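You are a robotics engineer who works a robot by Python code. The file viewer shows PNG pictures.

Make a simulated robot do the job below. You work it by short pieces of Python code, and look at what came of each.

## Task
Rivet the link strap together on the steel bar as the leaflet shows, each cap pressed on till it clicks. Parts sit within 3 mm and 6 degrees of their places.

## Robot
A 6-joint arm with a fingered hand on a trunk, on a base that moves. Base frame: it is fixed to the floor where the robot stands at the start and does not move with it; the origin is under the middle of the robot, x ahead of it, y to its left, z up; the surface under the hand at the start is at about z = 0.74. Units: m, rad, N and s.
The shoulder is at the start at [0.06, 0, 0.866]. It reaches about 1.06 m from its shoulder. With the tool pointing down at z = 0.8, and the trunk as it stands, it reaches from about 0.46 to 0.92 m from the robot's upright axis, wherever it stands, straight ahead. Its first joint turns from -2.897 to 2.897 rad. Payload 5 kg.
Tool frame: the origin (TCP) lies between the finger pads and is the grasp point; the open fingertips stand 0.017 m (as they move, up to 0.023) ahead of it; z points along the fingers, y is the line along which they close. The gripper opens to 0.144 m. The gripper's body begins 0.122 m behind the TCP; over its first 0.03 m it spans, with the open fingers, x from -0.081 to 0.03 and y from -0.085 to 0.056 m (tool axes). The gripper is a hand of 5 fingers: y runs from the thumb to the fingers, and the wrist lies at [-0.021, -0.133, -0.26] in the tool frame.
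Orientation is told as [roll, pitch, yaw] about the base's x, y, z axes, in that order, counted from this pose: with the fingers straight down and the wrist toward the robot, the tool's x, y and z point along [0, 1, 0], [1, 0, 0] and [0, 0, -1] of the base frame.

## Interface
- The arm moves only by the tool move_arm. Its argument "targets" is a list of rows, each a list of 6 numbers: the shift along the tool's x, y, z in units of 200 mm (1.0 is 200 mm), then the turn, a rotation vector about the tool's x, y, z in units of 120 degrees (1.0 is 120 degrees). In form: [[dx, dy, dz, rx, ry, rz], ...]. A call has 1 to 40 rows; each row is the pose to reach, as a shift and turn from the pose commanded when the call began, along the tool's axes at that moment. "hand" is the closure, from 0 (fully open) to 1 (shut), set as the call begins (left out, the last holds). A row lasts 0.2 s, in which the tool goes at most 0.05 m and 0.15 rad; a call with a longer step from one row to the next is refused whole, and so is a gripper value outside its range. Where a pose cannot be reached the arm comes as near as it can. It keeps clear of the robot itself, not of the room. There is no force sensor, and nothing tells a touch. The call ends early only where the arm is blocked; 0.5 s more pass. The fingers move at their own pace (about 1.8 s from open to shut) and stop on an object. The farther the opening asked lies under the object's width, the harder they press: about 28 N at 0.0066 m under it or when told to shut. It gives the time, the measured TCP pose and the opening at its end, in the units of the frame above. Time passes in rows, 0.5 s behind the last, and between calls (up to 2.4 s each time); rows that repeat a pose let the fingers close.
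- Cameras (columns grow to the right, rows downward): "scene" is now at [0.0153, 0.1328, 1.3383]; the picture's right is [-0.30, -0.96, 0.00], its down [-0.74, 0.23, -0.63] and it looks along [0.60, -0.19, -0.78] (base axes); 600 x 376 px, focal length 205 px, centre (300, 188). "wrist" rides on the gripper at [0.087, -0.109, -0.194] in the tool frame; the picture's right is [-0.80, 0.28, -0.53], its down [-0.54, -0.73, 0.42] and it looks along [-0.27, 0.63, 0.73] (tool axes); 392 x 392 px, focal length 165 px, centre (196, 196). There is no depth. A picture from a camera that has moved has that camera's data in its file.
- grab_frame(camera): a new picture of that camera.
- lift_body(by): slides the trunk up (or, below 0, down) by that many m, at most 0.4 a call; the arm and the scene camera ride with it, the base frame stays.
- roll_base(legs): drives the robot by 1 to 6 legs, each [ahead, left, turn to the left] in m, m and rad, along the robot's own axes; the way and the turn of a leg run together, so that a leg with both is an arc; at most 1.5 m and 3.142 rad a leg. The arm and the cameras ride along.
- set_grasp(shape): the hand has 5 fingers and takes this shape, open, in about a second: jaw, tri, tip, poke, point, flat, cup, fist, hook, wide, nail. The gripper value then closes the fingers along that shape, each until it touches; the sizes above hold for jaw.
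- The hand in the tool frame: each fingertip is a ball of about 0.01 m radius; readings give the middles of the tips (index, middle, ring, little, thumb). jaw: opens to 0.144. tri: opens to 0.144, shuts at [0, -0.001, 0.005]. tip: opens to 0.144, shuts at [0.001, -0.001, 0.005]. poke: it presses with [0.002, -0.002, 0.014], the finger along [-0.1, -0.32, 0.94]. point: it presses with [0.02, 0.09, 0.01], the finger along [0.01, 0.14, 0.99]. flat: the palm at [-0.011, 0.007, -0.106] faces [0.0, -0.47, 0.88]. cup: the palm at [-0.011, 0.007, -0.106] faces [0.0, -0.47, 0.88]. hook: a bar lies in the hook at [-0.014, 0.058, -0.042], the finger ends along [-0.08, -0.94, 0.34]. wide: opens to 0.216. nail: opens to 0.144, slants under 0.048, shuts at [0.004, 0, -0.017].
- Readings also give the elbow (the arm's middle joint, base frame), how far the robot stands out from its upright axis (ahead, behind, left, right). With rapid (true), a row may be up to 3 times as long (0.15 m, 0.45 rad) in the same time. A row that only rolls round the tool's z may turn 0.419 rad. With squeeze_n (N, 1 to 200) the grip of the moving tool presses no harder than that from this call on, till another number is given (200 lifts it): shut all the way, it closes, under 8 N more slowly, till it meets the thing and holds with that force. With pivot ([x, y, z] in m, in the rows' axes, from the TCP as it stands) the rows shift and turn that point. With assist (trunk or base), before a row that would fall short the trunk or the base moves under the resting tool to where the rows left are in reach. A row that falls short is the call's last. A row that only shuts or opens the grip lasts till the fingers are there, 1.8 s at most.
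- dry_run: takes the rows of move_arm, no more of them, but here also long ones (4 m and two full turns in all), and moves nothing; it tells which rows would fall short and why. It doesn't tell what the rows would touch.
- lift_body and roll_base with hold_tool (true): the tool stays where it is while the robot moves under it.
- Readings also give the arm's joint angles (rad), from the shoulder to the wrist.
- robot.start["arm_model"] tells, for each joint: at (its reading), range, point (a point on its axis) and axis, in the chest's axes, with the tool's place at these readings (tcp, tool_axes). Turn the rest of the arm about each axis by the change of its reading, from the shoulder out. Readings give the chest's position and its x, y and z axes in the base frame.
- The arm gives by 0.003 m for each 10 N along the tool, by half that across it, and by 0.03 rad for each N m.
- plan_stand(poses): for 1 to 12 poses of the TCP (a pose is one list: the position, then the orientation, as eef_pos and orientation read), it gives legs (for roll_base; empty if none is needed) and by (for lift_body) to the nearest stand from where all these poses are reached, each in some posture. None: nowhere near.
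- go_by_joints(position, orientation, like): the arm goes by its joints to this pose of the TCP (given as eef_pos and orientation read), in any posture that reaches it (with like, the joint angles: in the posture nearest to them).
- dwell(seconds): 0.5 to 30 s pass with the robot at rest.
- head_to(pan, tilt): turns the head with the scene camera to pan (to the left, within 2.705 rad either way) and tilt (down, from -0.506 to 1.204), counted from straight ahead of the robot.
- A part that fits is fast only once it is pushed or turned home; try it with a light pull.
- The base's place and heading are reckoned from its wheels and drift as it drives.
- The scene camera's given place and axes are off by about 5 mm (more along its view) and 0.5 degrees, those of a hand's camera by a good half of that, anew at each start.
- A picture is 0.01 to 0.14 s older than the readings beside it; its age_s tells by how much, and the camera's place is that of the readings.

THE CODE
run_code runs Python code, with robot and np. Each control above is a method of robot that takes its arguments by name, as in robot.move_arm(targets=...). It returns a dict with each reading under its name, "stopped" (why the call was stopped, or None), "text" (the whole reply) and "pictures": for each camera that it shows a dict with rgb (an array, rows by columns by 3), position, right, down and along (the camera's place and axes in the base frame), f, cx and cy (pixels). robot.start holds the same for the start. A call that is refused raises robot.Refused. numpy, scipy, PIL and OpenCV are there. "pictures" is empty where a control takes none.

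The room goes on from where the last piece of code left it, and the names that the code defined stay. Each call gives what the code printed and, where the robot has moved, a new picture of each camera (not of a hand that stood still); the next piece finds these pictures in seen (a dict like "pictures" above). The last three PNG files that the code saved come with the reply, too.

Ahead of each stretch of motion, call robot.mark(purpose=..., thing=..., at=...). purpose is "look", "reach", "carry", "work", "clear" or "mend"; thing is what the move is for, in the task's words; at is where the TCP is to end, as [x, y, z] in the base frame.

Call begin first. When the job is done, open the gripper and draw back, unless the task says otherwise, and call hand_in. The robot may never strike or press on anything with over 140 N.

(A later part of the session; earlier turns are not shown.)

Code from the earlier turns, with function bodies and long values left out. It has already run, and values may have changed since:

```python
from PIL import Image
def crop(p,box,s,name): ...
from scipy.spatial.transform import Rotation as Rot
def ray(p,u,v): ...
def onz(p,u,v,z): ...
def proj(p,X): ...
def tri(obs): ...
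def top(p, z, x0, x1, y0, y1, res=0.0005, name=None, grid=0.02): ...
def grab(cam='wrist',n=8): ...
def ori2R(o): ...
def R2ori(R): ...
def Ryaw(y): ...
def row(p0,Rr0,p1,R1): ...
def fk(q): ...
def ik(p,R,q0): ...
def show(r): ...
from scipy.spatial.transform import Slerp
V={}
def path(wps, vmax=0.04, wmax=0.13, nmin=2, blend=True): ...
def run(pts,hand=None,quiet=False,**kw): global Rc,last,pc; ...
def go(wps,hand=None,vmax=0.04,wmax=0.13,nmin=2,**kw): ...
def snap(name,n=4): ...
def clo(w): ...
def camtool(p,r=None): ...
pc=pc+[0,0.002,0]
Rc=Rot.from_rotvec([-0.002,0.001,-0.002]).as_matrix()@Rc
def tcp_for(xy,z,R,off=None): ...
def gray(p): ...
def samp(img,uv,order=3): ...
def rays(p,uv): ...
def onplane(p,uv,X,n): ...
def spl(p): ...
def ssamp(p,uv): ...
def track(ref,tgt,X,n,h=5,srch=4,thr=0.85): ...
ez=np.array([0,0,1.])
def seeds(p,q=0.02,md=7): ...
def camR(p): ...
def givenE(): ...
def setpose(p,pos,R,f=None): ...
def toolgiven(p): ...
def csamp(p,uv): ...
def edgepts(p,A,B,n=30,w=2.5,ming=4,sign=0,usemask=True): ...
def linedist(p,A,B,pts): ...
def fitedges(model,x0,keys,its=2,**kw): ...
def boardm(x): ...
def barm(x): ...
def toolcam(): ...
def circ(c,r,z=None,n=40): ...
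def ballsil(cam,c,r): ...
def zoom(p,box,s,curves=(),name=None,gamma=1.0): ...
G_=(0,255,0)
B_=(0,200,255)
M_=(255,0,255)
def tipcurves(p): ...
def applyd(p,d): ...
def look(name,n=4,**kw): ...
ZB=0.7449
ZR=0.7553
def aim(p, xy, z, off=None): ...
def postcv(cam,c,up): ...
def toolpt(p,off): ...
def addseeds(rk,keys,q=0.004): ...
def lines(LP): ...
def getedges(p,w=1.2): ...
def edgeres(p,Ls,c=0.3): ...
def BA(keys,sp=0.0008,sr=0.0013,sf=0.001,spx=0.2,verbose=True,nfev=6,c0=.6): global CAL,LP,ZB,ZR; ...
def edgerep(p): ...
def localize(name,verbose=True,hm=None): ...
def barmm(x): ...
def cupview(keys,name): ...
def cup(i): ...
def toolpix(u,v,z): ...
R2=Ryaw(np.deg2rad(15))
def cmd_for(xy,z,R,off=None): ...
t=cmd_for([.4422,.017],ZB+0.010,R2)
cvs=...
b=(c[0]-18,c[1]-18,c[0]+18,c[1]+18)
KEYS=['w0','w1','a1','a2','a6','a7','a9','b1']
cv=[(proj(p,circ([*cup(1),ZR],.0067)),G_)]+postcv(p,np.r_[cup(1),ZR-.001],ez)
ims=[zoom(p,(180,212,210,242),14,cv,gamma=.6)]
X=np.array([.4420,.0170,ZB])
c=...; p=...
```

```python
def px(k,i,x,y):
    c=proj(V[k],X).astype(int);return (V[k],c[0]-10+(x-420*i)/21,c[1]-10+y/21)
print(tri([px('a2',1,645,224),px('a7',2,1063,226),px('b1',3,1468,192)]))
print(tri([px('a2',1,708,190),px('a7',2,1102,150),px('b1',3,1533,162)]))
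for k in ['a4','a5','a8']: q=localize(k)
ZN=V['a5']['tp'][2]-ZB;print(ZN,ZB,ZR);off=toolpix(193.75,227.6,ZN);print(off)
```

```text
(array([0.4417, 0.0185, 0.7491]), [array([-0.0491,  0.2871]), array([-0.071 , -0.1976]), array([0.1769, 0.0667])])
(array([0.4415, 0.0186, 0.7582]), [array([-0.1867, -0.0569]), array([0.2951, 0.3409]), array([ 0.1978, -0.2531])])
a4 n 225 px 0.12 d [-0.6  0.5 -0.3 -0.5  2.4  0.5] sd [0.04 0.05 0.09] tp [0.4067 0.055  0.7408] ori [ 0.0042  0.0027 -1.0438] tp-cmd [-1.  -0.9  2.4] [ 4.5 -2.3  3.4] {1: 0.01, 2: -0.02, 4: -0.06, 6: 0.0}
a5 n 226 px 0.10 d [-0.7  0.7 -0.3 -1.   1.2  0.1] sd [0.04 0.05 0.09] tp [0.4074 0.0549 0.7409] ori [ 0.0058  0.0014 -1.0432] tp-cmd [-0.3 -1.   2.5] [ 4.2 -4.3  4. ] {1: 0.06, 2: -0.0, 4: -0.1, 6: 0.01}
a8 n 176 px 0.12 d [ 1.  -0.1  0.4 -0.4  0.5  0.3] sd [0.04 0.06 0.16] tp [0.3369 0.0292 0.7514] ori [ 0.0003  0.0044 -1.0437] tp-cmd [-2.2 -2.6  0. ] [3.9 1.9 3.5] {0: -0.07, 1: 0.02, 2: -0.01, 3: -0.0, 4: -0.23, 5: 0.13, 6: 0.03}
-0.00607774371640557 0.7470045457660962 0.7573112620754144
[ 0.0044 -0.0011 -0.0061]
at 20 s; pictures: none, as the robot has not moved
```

```python
p=V['b1'];c=np.array([130,289])
im=zoom(p,(112,271,148,307),22,[],gamma=1)
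g=gray(p);print(np.round(g[284:295,125:137]).astype(int))
print(proj(p,np.r_[cup(1),ZR+.001]),proj(p,np.r_[cup(1),ZR+.010]))
print(proj(V['a9'],np.r_[cup(1),ZR+.001]),proj(V['a9'],np.r_[cup(1),ZR+.010]))
print(tri([(V['a9'],195.6,225.6),(p,132.3,288.9)]))
print(tri([(V['a9'],191.9,227.8),(p,130.0,289.2)]))
print(np.round(gray(V['a9'])[221:234,185:200]).astype(int))
Image.fromarray(im).save('a.png')
```

```text
[[ 83 114 182 200 202 207 209 207 207 216 156  89]
 [ 91 146 189 192 190 192 192 186 179 200 210 117]
 [116 166 183 191 191 188 189 193 176 187 218 123]
 [154 170 175 183 160 123 141 202 178 183 213 123]
 [157 161 164 144  88  75 161 224 217 194 204 122]
 [160 156 155 100  43  87 177 187 196 192 196 113]
 [159 153 152 100  51  85 146 115 136 184 191 114]
 [160 149 150 136 103 100 119 137 175 184 152 106]
 [153 144 144 152 154 157 161 176 189 161 108 103]
 [151 145 139 147 157 160 163 167 169 118  95 108]
 [167 148 144 146 153 154 152 130 112  98 105 111]]
[130.562  289.4471] [132.8837 289.3631]
[193.8013 227.7137] [197.2865 225.8483]
(array([0.3411, 0.0327, 0.7639]), [array([0.0498, 0.3505]), array([ 0.4928, -0.2999])])
(array([0.341 , 0.0325, 0.7536]), [array([0.0318, 0.2262]), array([ 0.3159, -0.1904])])
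[[ 32  33  34  36  38  37  35  35  37  38  37  37  35  35  34]
 [ 32  32  32  33  34  33  32  32  37  39  37  35  33  33  33]
 [ 32  32  29  29  34  48  43  35  38  35  35  32  31  34  36]
 [ 31  31  28  29  55  88  76  50  41  63 108  63  31  37  40]
 [ 32  31  27  58 112 105  60  41  41 112 195 116  39  40  41]
 [ 33  30  28  94 167 102  37  43  49  91 155 101  44  40  42]
 [ 31  29  24  73 130  71  31  42  39  60 103  84  49  42  44]
 [ 30  28  24  50  90  53  33  34  33  43  61  60  44  40  44]
 [ 28  29  26  31  52  45  37  34  38  47  52  63  45  38  42]
 [ 27  27  25  24  31  50  56  46  47  51  66  93  58  39  41]
 [ 26  25  22  24  34  50  72  70  73  72  72  78  59  48  46]
 [ 21  19  20  36  60  67  71  70  74  73  71  72  71  70  62]
 [ 18  22  36  53  65  70  72  79  88  90  90  85  74  72  73]]
at 20 s; pictures: a.png
```

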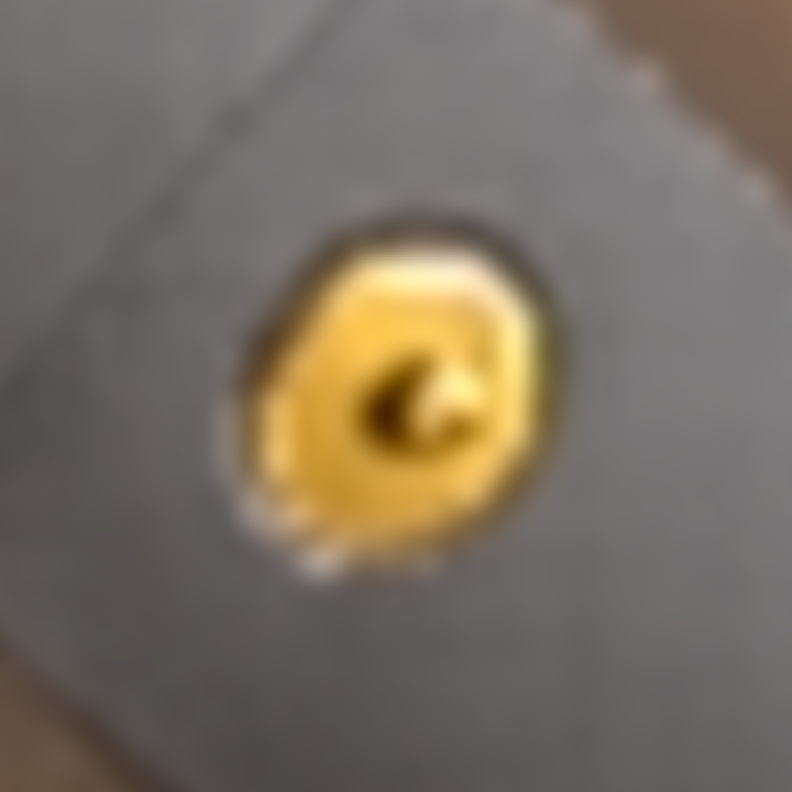

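```python
def postcv(cam,c,up=ez):
    c=np.array(c);return [(proj(cam,circ(c+up*.002,.006)),B_),(proj(cam,np.array([c+up*.002,c+up*.0112])),M_)]
def pinchview(p,cv,name='a.png',box=(177,207,215,245),s=18):
    im=np.hstack([zoom(p,box,s,[],gamma=.6),zoom(p,box,s,cv,gamma=.6)])
    if name: Image.fromarray(im).save(name)
    return im
X2=np.array([.4417,.0185,ZB]);OFF=np.array([.0042,-.0008,ZN])
p=V['b1']
t=aim(p,X2[:2],ZB+ZN-.0013,OFF)
go([(t+[0,0,.006],Rc),(t,Rc)],vmax=0.006)
p=look('b2');print('post in tool',p['tR'].T@(X2-p['tp']))
pinchview(p,postcv(p,X2));
```

```text
t 21.2 stop None cmd [0.4428 0.014  0.7405] err mm [-0.9  0.5  2.1] ori err [0.0029 0.0008 0.0042] w 0.0218 tips [0.0035, 0.0214, -0.0165] [0.0037, -0.0216, -0.017]
b2 n 223 px 0.09 d [ 0.   1.1 -0.2  1.6  1.6  1.3] sd [0.05 0.03 0.08] tp [0.4424 0.0151 0.7416] ori [ 0.003  -0.0003  0.2653] tp-cmd [-0.4  1.1  1.1] [3.  0.5 3.5] {0: 0.12, 1: -0.07, 2: 0.2, 3: 0.02, 4: -0.31, 5: -0.16, 6: -0.03}
post in tool [ 0.0035  0.0002 -0.0054]
at 21 s; pictures: scene, wrist, a.png
```

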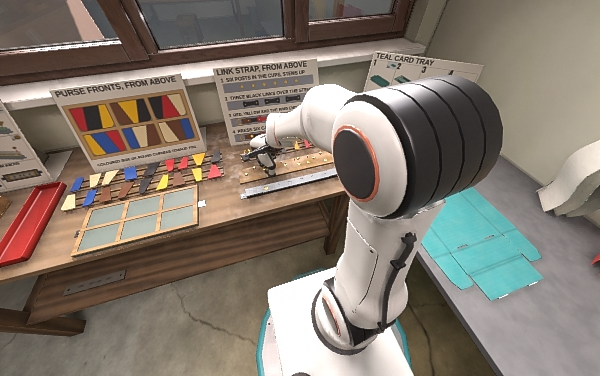

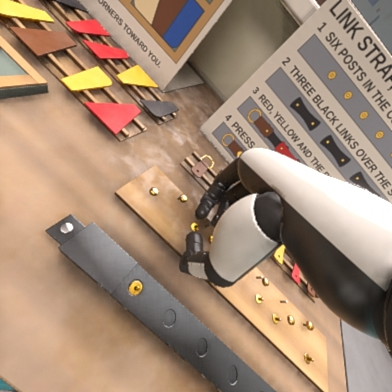

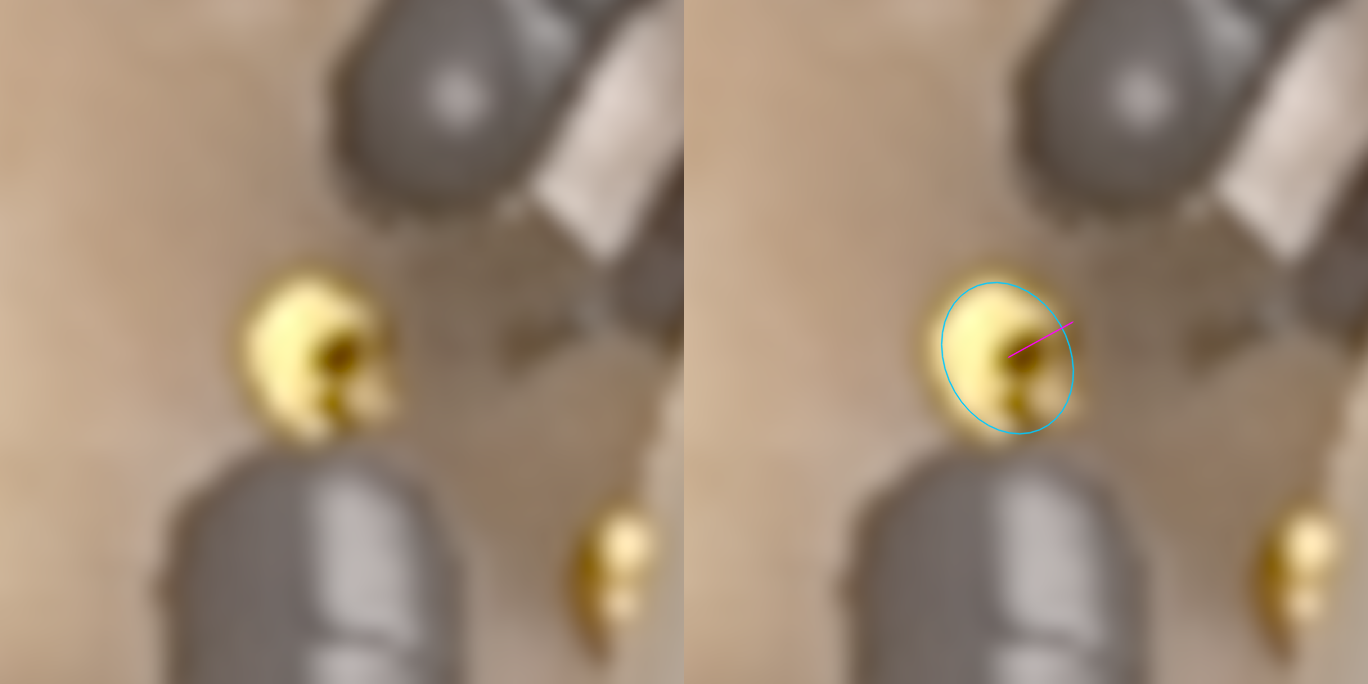

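```python
run([(pc,Rc)]*3,hand=1,squeeze_n=5)
p=look('b3')
im1=pinchview(p,postcv(p,X2),None)
robot.mark(purpose='carry',thing='second post',at=[0.341,-0.016,0.752])
R=Ryaw(0);t=cmd_for(cup(2),ZR+ZN+.005,R,OFF)
pts=[(pc+[0,0,dz],Rc) for dz in (.005,.012,.020)]
p0,R0_=pc.copy(),Rc.copy();pc=pts[-1][0];pts+=path([(np.r_[(pc[:2]*.7+t[:2]*.3),ZR+.014],Ryaw(.17)),(t+[0.008,0.002,.012],R),(t,R)],vmax=0.03);pc,Rc=p0,R0_
run(pts)
p=look('b4',n=8);print('held',toolpt(p,OFF),cup(2),ZR)
im2=pinchview(p,[(proj(p,circ([*cup(2),ZR],.0067)),G_)]+postcv(p,toolpt(p,OFF)),None)
Image.fromarray(np.vstack([im1,im2])).save('a.png')
```

```text
t 22.9 stop None cmd [0.4428 0.014  0.7405] err mm [ 0.2 -1.1  1.5] ori err [0.0029 0.0008 0.0042] w 0.0038 tips [0.0049, 0.0104, -0.0149] [0.0031, -0.0145, -0.0183]
b3 n 223 px 0.09 d [-0.7  2.3 -0.1  1.9  1.1 -1.4] sd [0.05 0.03 0.08] tp [0.4432 0.0147 0.7412] ori [ 0.0028 -0.0006  0.265 ] tp-cmd [0.4 0.7 0.7] [2.9 0.2 3.2] {0: 0.11, 1: -0.08, 2: 0.09, 3: 0.05, 4: -0.56, 5: -0.22, 6: 0.06}
t 25.9 stop None cmd [ 0.3412 -0.0163  0.7562] err mm [-0.7 -2.  -0.1] ori err [0.001 0.004 0.007] w 0.0031 tips [0.0049, 0.0104, -0.0149] [0.0031, -0.0145, -0.0183]
b4 n 301 px 0.09 d [ 0.  -0.1  0.9  0.3  0.3 -0.8] sd [0.1  0.07 0.12] tp [ 0.341  -0.0181  0.7562] ori [0.0016 0.005  0.0071] tp-cmd [-0.2 -1.7 -0.1] [1.6 5.  7.1] {0: 0.17, 1: -0.23, 2: 0.02, 4: 0.11, 5: -0.11, 6: -0.01, 7: -0.02}
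held [ 0.3402 -0.0139  0.7623] [ 0.3404 -0.0121] 0.7573112620754144
at 26 s; pictures: scene, wrist, a.png
```

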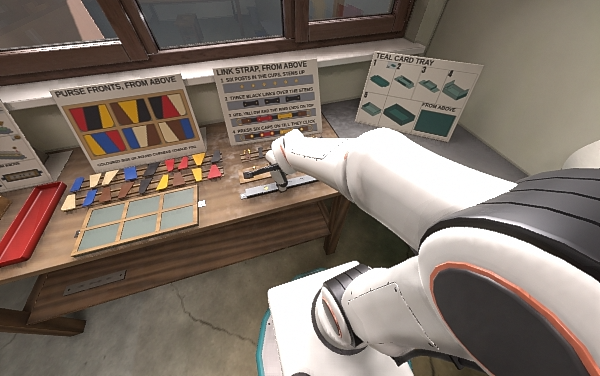

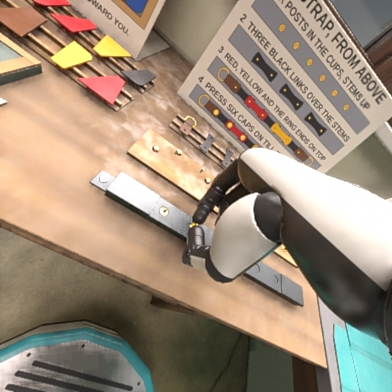

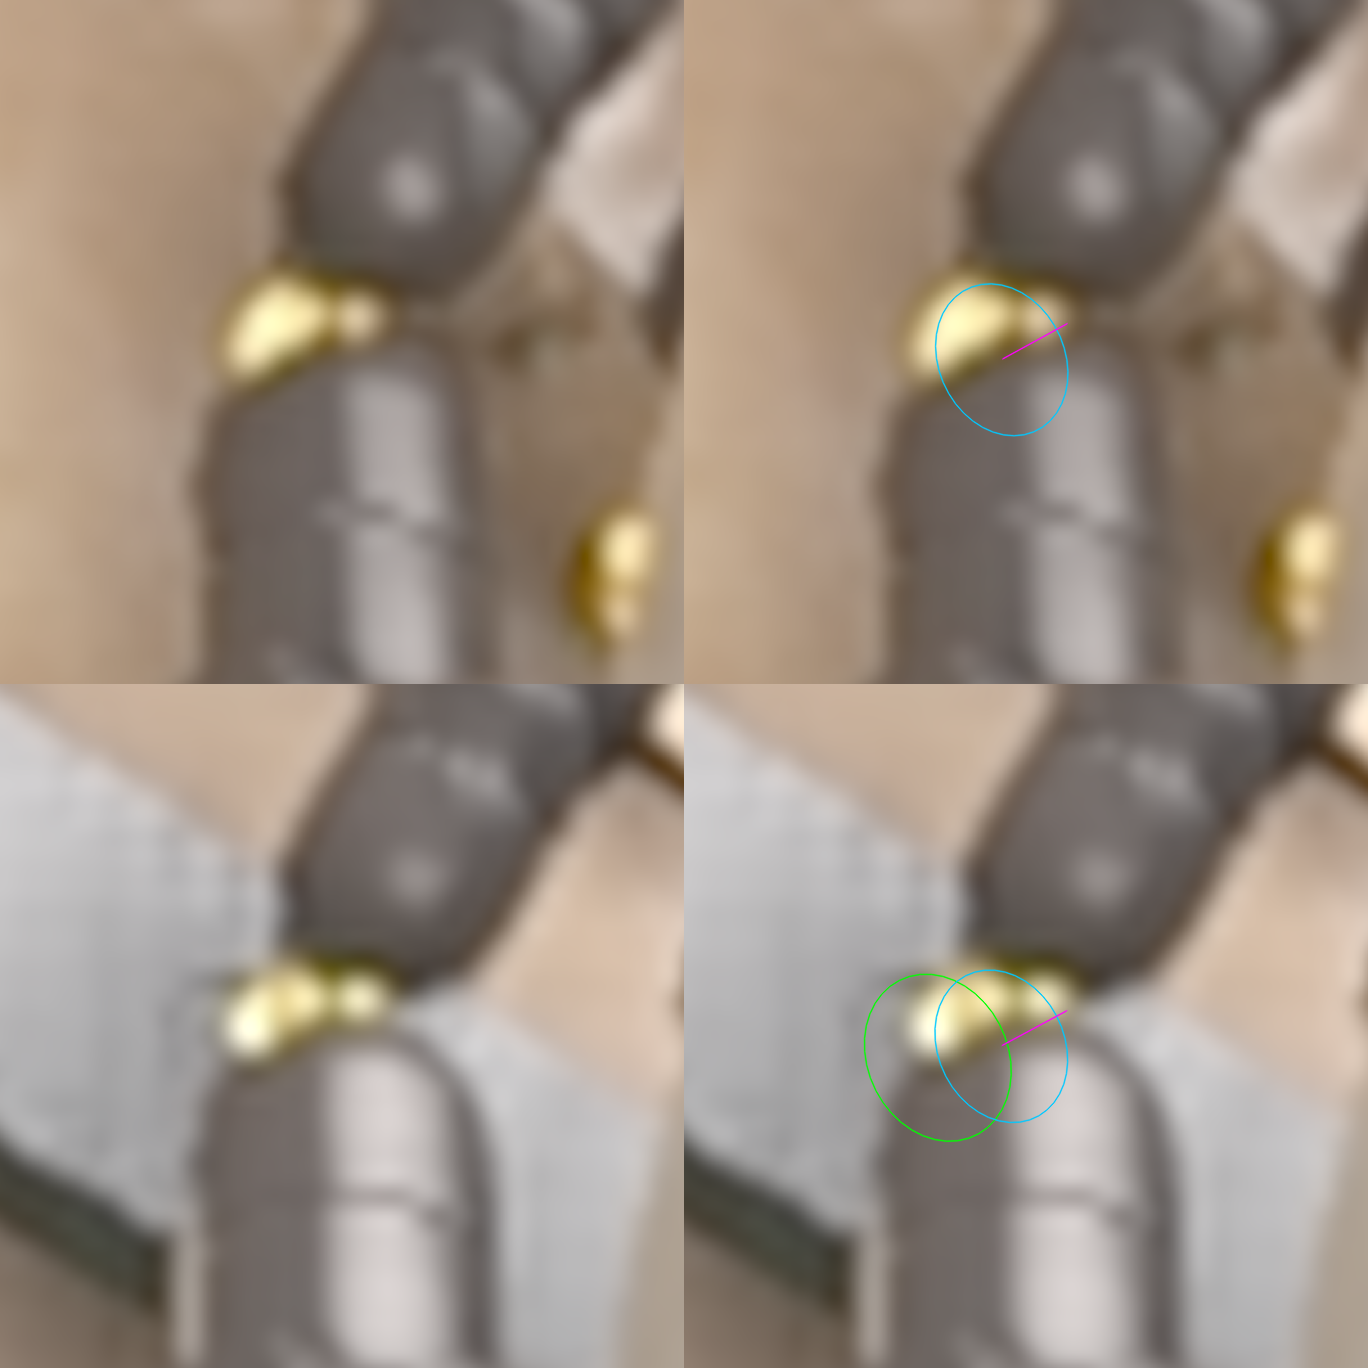

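```python
ZN=-0.0054
off=np.array([.0057,-.0013,ZN])
t=aim(p,cup(2),ZR+ZN+.0007,off);print(t-pc)
go([(t,Rc)],vmax=0.003)
p=look('b5');print('held',toolpt(p,off),cup(2),ZR)
pinchview(p,[(proj(p,circ([*cup(2),ZR],.0067)),G_)]+postcv(p,toolpt(p,off)));
```

```text
[ 0.0007  0.0003 -0.0036]
t 26.7 stop None cmd [ 0.342  -0.0161  0.7527] err mm [-0.6 -1.6 -0.3] ori err [0.003 0.004 0.007] w 0.0031 tips [0.0049, 0.0104, -0.0149] [0.0031, -0.0145, -0.0183]
b5 n 302 px 0.09 d [ 0.5  1.   0.4 -0.6 -0.9 -0.2] sd [0.09 0.06 0.11] tp [ 0.3417 -0.0171  0.7522] ori [0.0017 0.0047 0.0071] tp-cmd [-0.3 -1.  -0.4] [1.7 4.7 7. ] {0: 0.1, 1: -0.31, 2: 0.01, 4: 0.06, 5: -0.16, 6: 0.13, 7: 0.0}
held [ 0.3404 -0.0114  0.7577] [ 0.3404 -0.0121] 0.7573112620754144
at 27 s; pictures: scene, wrist, a.png
```

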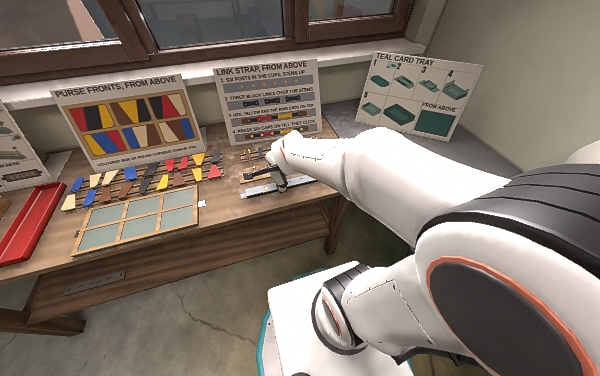

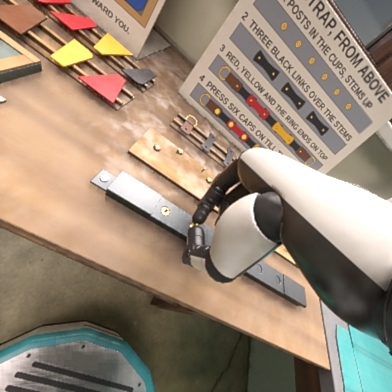

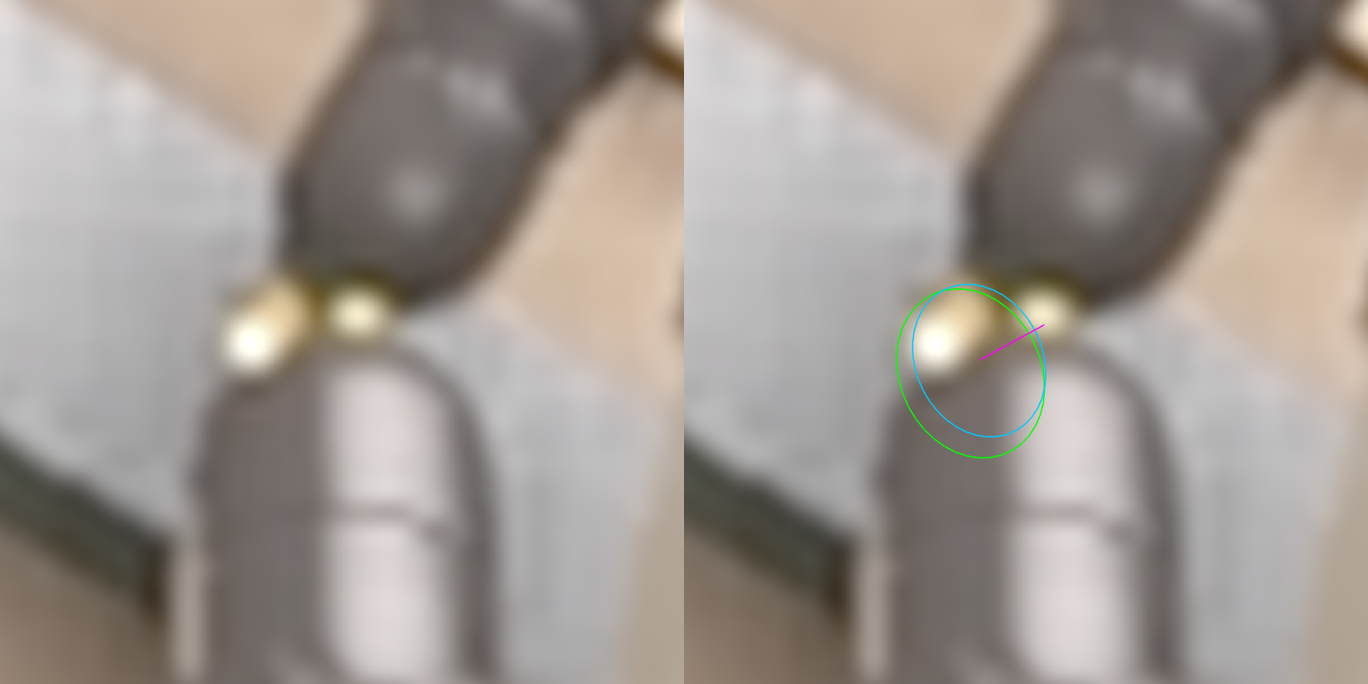

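```python
run([(pc+[0,-.0007,-.0002],Rc)])
p=look('b6');print('held',toolpt(p,off),cup(2),ZR)
robot.mark(purpose='clear',thing='second post',at=[float(v) for v in pc+[0,0,.025]])
run([(pc,Rc)],hand=clo(0.021))
p=look('b7')
im1=pinchview(p,[(proj(p,circ([*cup(2),ZR],.0067)),G_)]+postcv(p,np.r_[cup(2),ZR-.0012]),None);
im2=pinchview(p,[(proj(p,circ([*cup(1),ZR],.0067)),G_)]+postcv(p,np.r_[cup(1),ZR-.0012]),None,box=(147,193,185,231));
Image.fromarray(np.vstack([im1,im2])).save('a.png')
```

```text
t 27.0 stop None cmd [ 0.342  -0.0168  0.7525] err mm [-0.6 -0.9  0.1] ori err [0.001 0.004 0.007] w 0.0031 tips [0.0049, 0.0104, -0.0149] [0.0031, -0.0145, -0.0183]
b6 n 299 px 0.09 d [ 0.5  1.1  0.4 -0.6 -0.7 -0.4] sd [0.09 0.06 0.11] tp [ 0.3416 -0.0171  0.7524] ori [0.0016 0.0045 0.0071] tp-cmd [-0.4 -0.3 -0.1] [1.5 4.5 7.1] {0: 0.15, 1: -0.25, 2: 0.02, 4: 0.49, 5: -0.15, 6: 0.06, 7: 0.01}
held [ 0.3403 -0.0114  0.7578] [ 0.3404 -0.0121] 0.7573112620754144
t 28.6 stop None cmd [ 0.342  -0.0168  0.7525] err mm [-0.1 -1.7  1.1] ori err [0.001 0.004 0.007] w 0.0209 tips [0.0032, 0.0212, -0.0159] [0.0034, -0.0224, -0.0175]
b7 n 297 px 0.09 d [ 0.2  1.6 -0.6  1.2 -1.1 -0.3] sd [0.1  0.06 0.11] tp [ 0.3416 -0.0177  0.752 ] ori [0.0014 0.0045 0.0071] tp-cmd [-0.4 -0.9 -0.5] [1.4 4.5 7.1] {0: 0.09, 1: -0.32, 2: 0.16, 4: 0.28, 5: -0.15, 6: -0.03, 7: 0.03}
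at 29 s; pictures: scene, wrist, a.png
```

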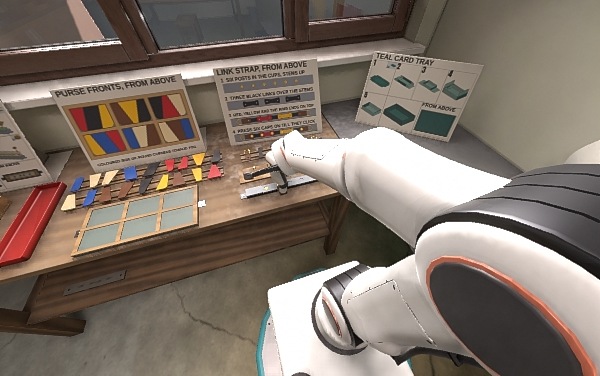

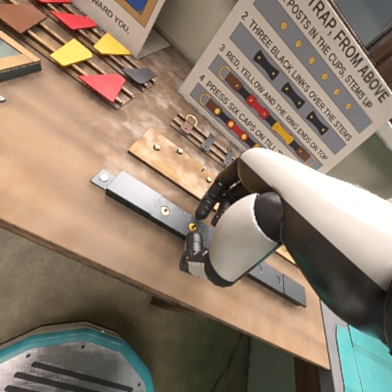

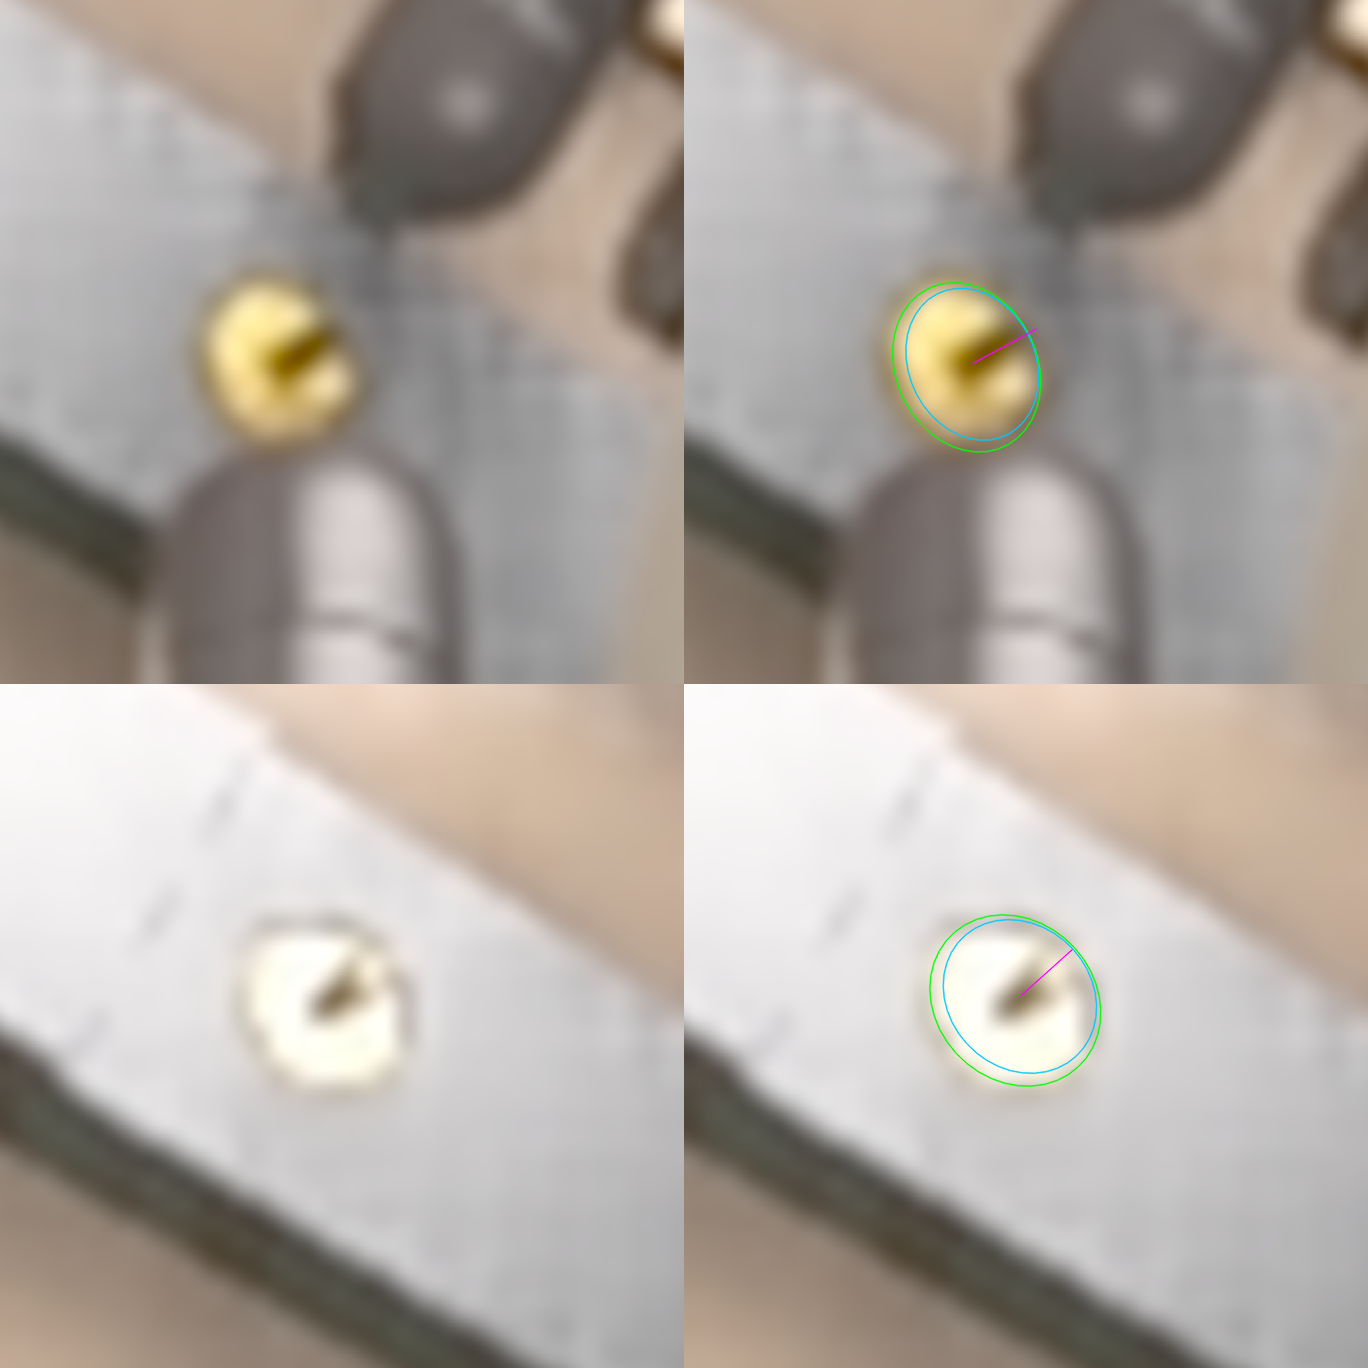

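```python
def goldc(p,xy,z,r=0.009,res=.0002):
    # centroid of gold colour on plane z near xy
    xy=np.array(xy,float)
    for it in range(4):
        g=np.arange(-r*1.35,r*1.35,res);Xg,Yg=np.meshgrid(xy[0]+g,xy[1]+g,indexing='ij')
        c=csamp(p,proj(p,np.stack([Xg,Yg,np.full_like(Xg,z)],-1)))
        m=(c[...,1]-c[...,2]-0.6*(c[...,0]-c[...,1]))/(c.mean(-1)+60)
        rr=np.hypot(Xg-xy[0],Yg-xy[1]);bg=np.median(m[(rr>r)&(rr<1.3*r)]);m=m-bg
        w=np.clip(m/(0.5*np.percentile(m[rr<r],85)),0,1)*(rr<r);w=np.clip((w-.3)/.7,0,1)
        xy=np.array([(w*Xg).sum(),(w*Yg).sum()])/w.sum()
    return xy
PB={3:[.4435,-.0655],4:[.432,-.119],5:[.429,-.157],6:[.420,-.229]}
for i in PB:
    print(i,[(k,goldc(V[k],PB[i],ZB+.0018)) for k in (['w0','w1','a1','a7'] if i==3 else ['w0','w1','b1','b2'])])
ims=[top(V[k],ZB+.0018,0.40,0.475,-0.25,0.0,res=0.00014,grid=.01) for k in ['w1','b2']]
Image.fromarray(np.vstack(ims)).save('b.png')
robot.mark(purpose='reach',thing='third post',at=[0.444,-0.07,0.742])
OFF=np.array([.0040,-.0010,ZN])
def hover(xy,z,yaw,lift=.02,hand=None,over=.012,**kw):
    R=Ryaw(yaw);t=cmd_for(xy,z,R,OFF);a=pc+[0,0,lift]
    zt=max(a[2]+.002,t[2]+over);Rm=lambda s:Slerp([0,1],Rot.from_matrix(np.array([Rc,R])))(s).as_matrix()
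    return go([(a,Rc),(np.r_[a[:2]*.8+t[:2]*.2,zt+.003],Rm(.2)),(np.r_[a[:2]*.12+t[:2]*.88,zt],Rm(.9)),(t,R)],hand=hand,vmax=0.03,**kw)
hover(PB[3],ZB+.008,np.deg2rad(-8))
p=look('c1')
print(goldc(p,PB[3],ZB+.0018))
im1=pinchview(p,postcv(p,np.r_[PB[3],ZB]),None)
c=proj(p,np.r_[cup(2),ZR]).astype(int)
im2=pinchview(p,[(proj(p,circ([*cup(2),ZR],.0067)),G_)]+postcv(p,np.r_[cup(2),ZR-.0025]),None,box=(c[0]-19,c[1]-19,c[0]+19,c[1]+19));
Image.fromarray(np.vstack([im1,im2])).save('a.png')
```

```text
3 [('w0', array([ 0.4425, -0.0654])), ('w1', array([ 0.4433, -0.0654])), ('a1', array([ 0.4428, -0.0622])), ('a7', array([ 0.4435, -0.0642]))]
4 [('w0', array([ 0.4311, -0.1189])), ('w1', array([ 0.4328, -0.1201])), ('b1', array([ 0.4304, -0.1192])), ('b2', array([ 0.4313, -0.1199]))]
5 [('w0', array([ 0.4279, -0.1575])), ('w1', array([ 0.4283, -0.1556])), ('b1', array([ 0.4281, -0.1575])), ('b2', array([ 0.4281, -0.1574]))]
6 [('w0', array([ 0.4071, -0.2308])), ('w1', array([ 0.4132, -0.2277])), ('b1', array([ 0.4185, -0.2291])), ('b2', array([ 0.4182, -0.2299]))]
t 30.4 stop None cmd [ 0.4439 -0.0696  0.755 ] err mm [-0.5  0.2  0.9] ori err [0.0047 0.0044 0.0006] w 0.0209 tips [0.0032, 0.0212, -0.0159] [0.0034, -0.0224, -0.0175]
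c1 n 258 px 0.13 d [-0.4  0.6 -0.5  0.2  1.4  0.4] sd [0.03 0.04 0.04] tp [ 0.444  -0.07    0.7548] ori [ 0.0032  0.0056 -0.1381] tp-cmd [ 0.  -0.4 -0.2] [4.  5.1 1.5] {0: 0.04, 1: -0.02, 2: -0.09, 3: 0.11, 4: -0.58, 5: 0.09, 7: -0.04}
[ 0.444 -0.064]
at 30 s; pictures: scene, wrist, b.png, a.png
```

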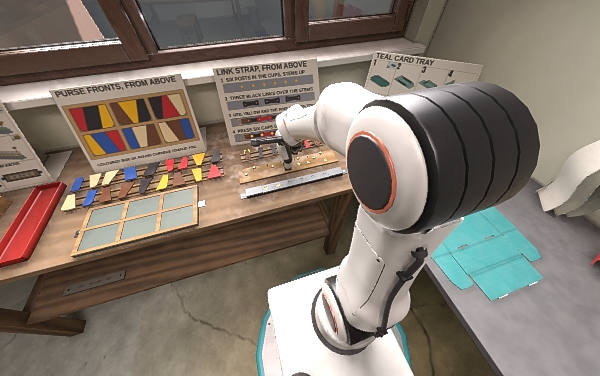

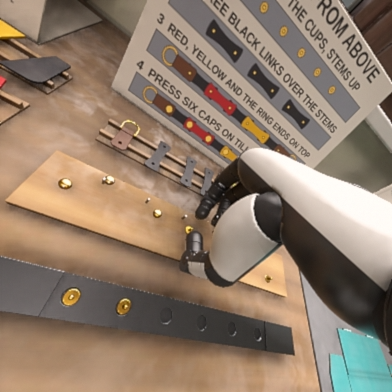

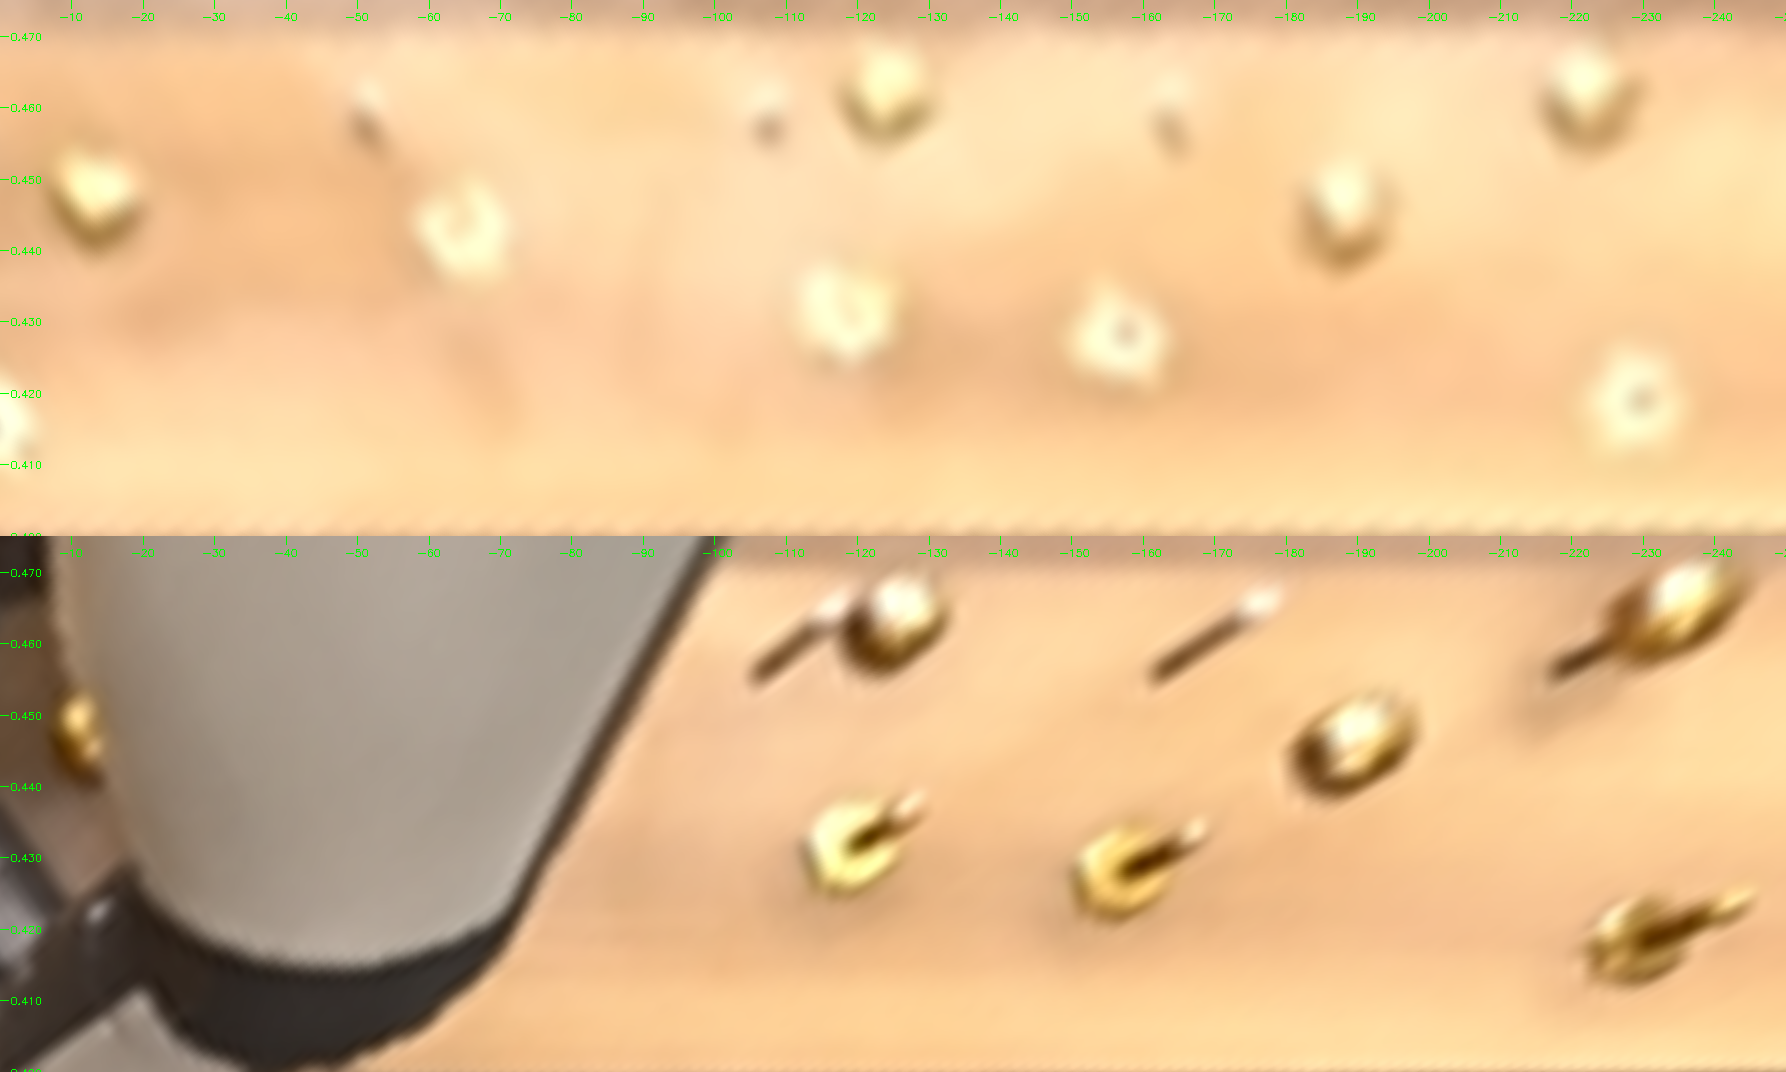

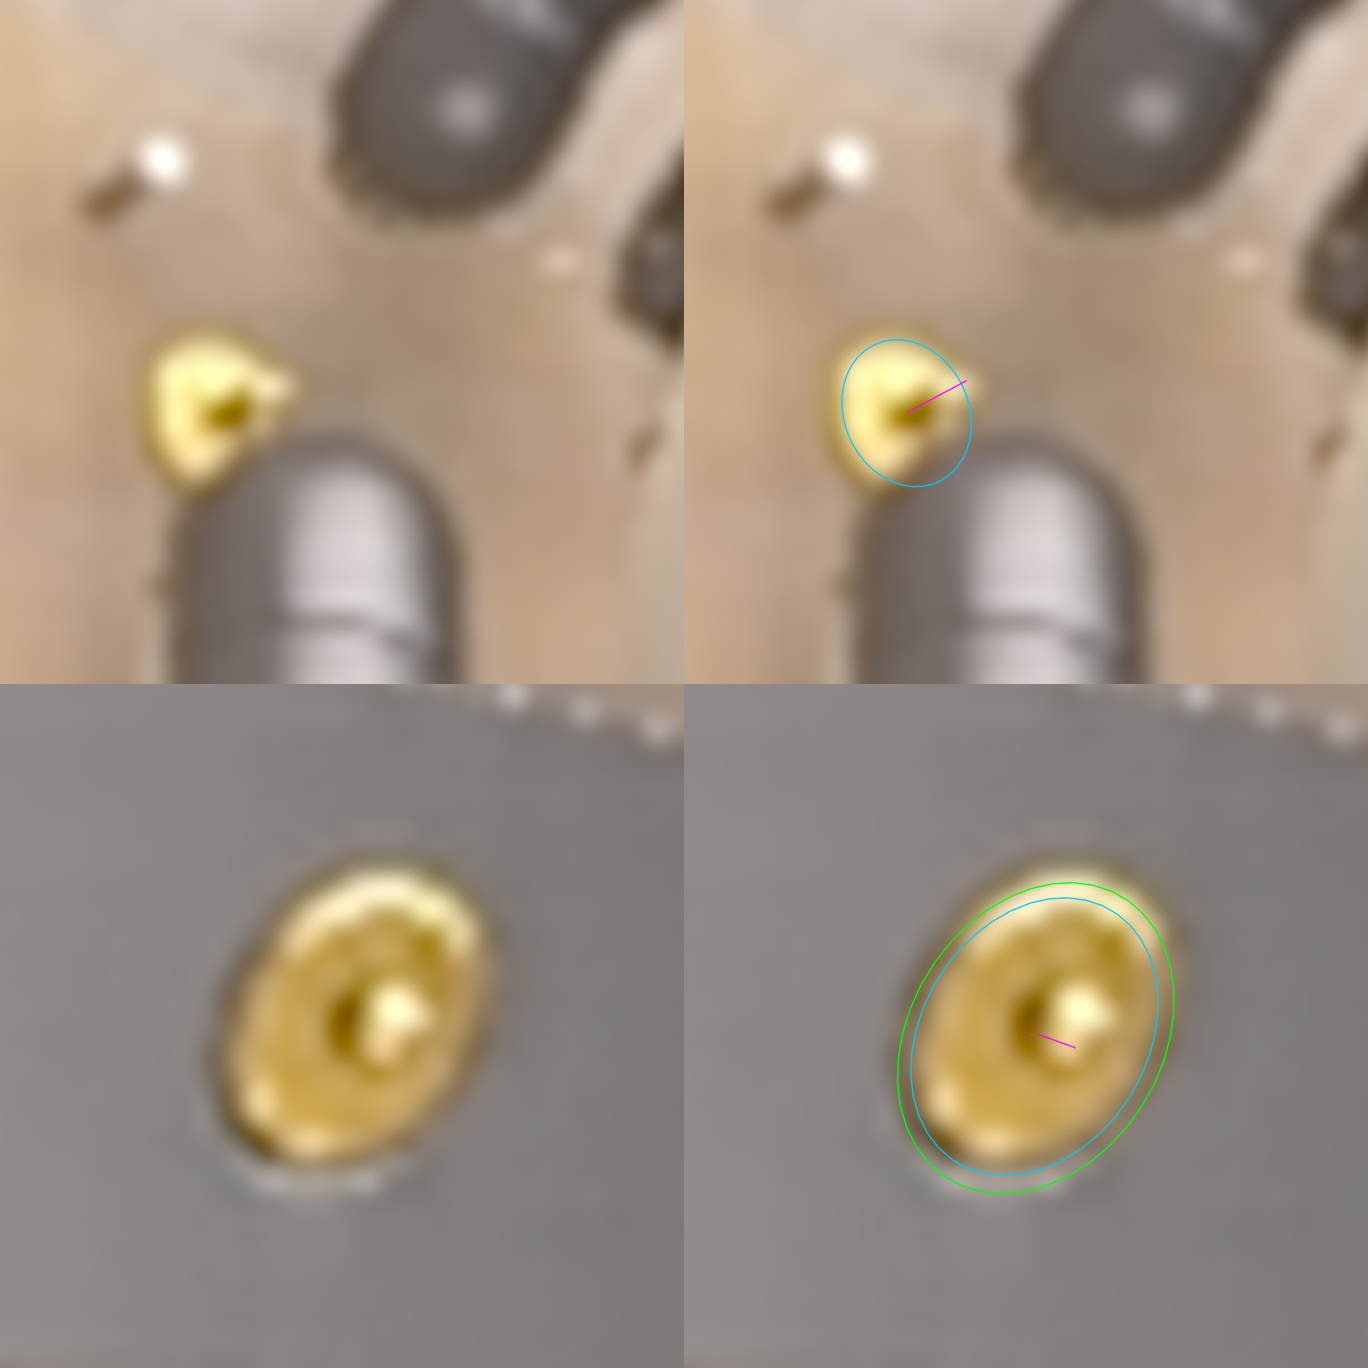

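```python
def descend_close(p,xy,name,zs=None,over=.0013,sq=5,off=None):
    zs=ZB if zs is None else zs
    t=aim(p,xy,zs+ZN-over,OFF if off is None else off)
    go([(np.r_[t[:2],(t[2]+pc[2])/2],Rc),(t,Rc)],vmax=0.005)
    q=look(name+'d');print('part in tool',q['tR'].T@(np.r_[xy,zs]-q['tp']))
    run([(pc,Rc)]*3,hand=1,squeeze_n=sq)
    return q
def carry(xy,z,yaw,off,lift=(.005,.012,.020),zt=None,vmax=.03):
    global pc,Rc
    R=Ryaw(yaw);t=cmd_for(xy,z,R,off);zt=zt or ZR+.014
    pts=[(pc+[0,0,dz],Rc) for dz in lift]
    Rm=lambda s,Ra=Rc.copy():Slerp([0,1],Rot.from_matrix(np.array([Ra,R])))(s).as_matrix()
    p0,R0_=pc.copy(),Rc.copy();pc=pts[-1][0]
    pts+=path([(np.r_[(pc[:2]*.75+t[:2]*.25),zt],Rm(.3)),(np.r_[pc[:2]*.07+t[:2]*.93,zt-.002],Rm(.95)),(t,R)],vmax=vmax);pc,Rc=p0,R0_
    return run(pts)
X=np.array([.4435,-.0650])
q=descend_close(p,X,'c')
im1=pinchview(q,postcv(q,np.r_[X,ZB]),None)
robot.mark(purpose='carry',thing='third post',at=[0.341,-0.061,0.752])
carry(cup(3)+[0,.001],ZR+ZN+.005,0,OFF)
p=look('c4',n=8);print('held',toolpt(p,OFF),cup(3),ZR)
im2=pinchview(p,[(proj(p,circ([*cup(3),ZR],.0067)),G_)]+postcv(p,toolpt(p,OFF)),None)
Image.fromarray(np.vstack([im1,im2])).save('a.png')
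cupview(['b2','c1','cd'],'b.png')
```

```text
t 31.7 stop None cmd [ 0.4439 -0.0686  0.7405] err mm [ 0.7 -2.   1.5] ori err [0.0021 0.0007 0.0006] w 0.0211 tips [0.0034, 0.0212, -0.0163] [0.0034, -0.0224, -0.0175]
cd n 254 px 0.13 d [ 0.5  1.1  0.1  0.9 -1.  -0.8] sd [0.03 0.04 0.04] tp [ 0.4449 -0.0693  0.7415] ori [ 0.0023  0.0003 -0.1372] tp-cmd [ 1.  -0.6  1. ] [ 2.4 -0.   2.4] {0: 0.09, 1: 0.02, 2: -0.06, 3: 0.1, 4: -0.57, 5: 0.12, 7: -0.02}
part in tool [ 0.004  -0.0019 -0.0055]
t 33.8 stop None cmd [ 0.4439 -0.0686  0.7405] err mm [ 0.9 -0.9  1.6] ori err [0.0024 0.0027 0.0006] w 0.0059 tips [0.0047, 0.0125, -0.0171] [0.0025, -0.0148, -0.0178]
t 36.1 stop None cmd [ 0.3417 -0.0601  0.7569] err mm [-2.5 -1.8  0.5] ori err [ 0.001  0.002 -0.001] w 0.0044 tips [0.005, 0.0118, -0.0157] [0.0025, -0.0148, -0.0178]
c4 n 290 px 0.10 d [-0.3  0.7  0.3 -0.1  0.4 -0.6] sd [0.08 0.07 0.1 ] tp [ 0.3411 -0.0612  0.7571] ori [-0.0008 -0.0006  0.0002] tp-cmd [-0.5 -1.   0.2] [-0.8 -0.6  0.2] {0: 0.12, 1: -0.19, 2: 0.03, 4: -0.13, 5: -0.15, 6: -0.03, 7: -0.01}
held [ 0.3401 -0.0572  0.7625] [ 0.3407 -0.0571] 0.7573112620754144
at 36 s; pictures: scene, wrist, a.png, b.png
```

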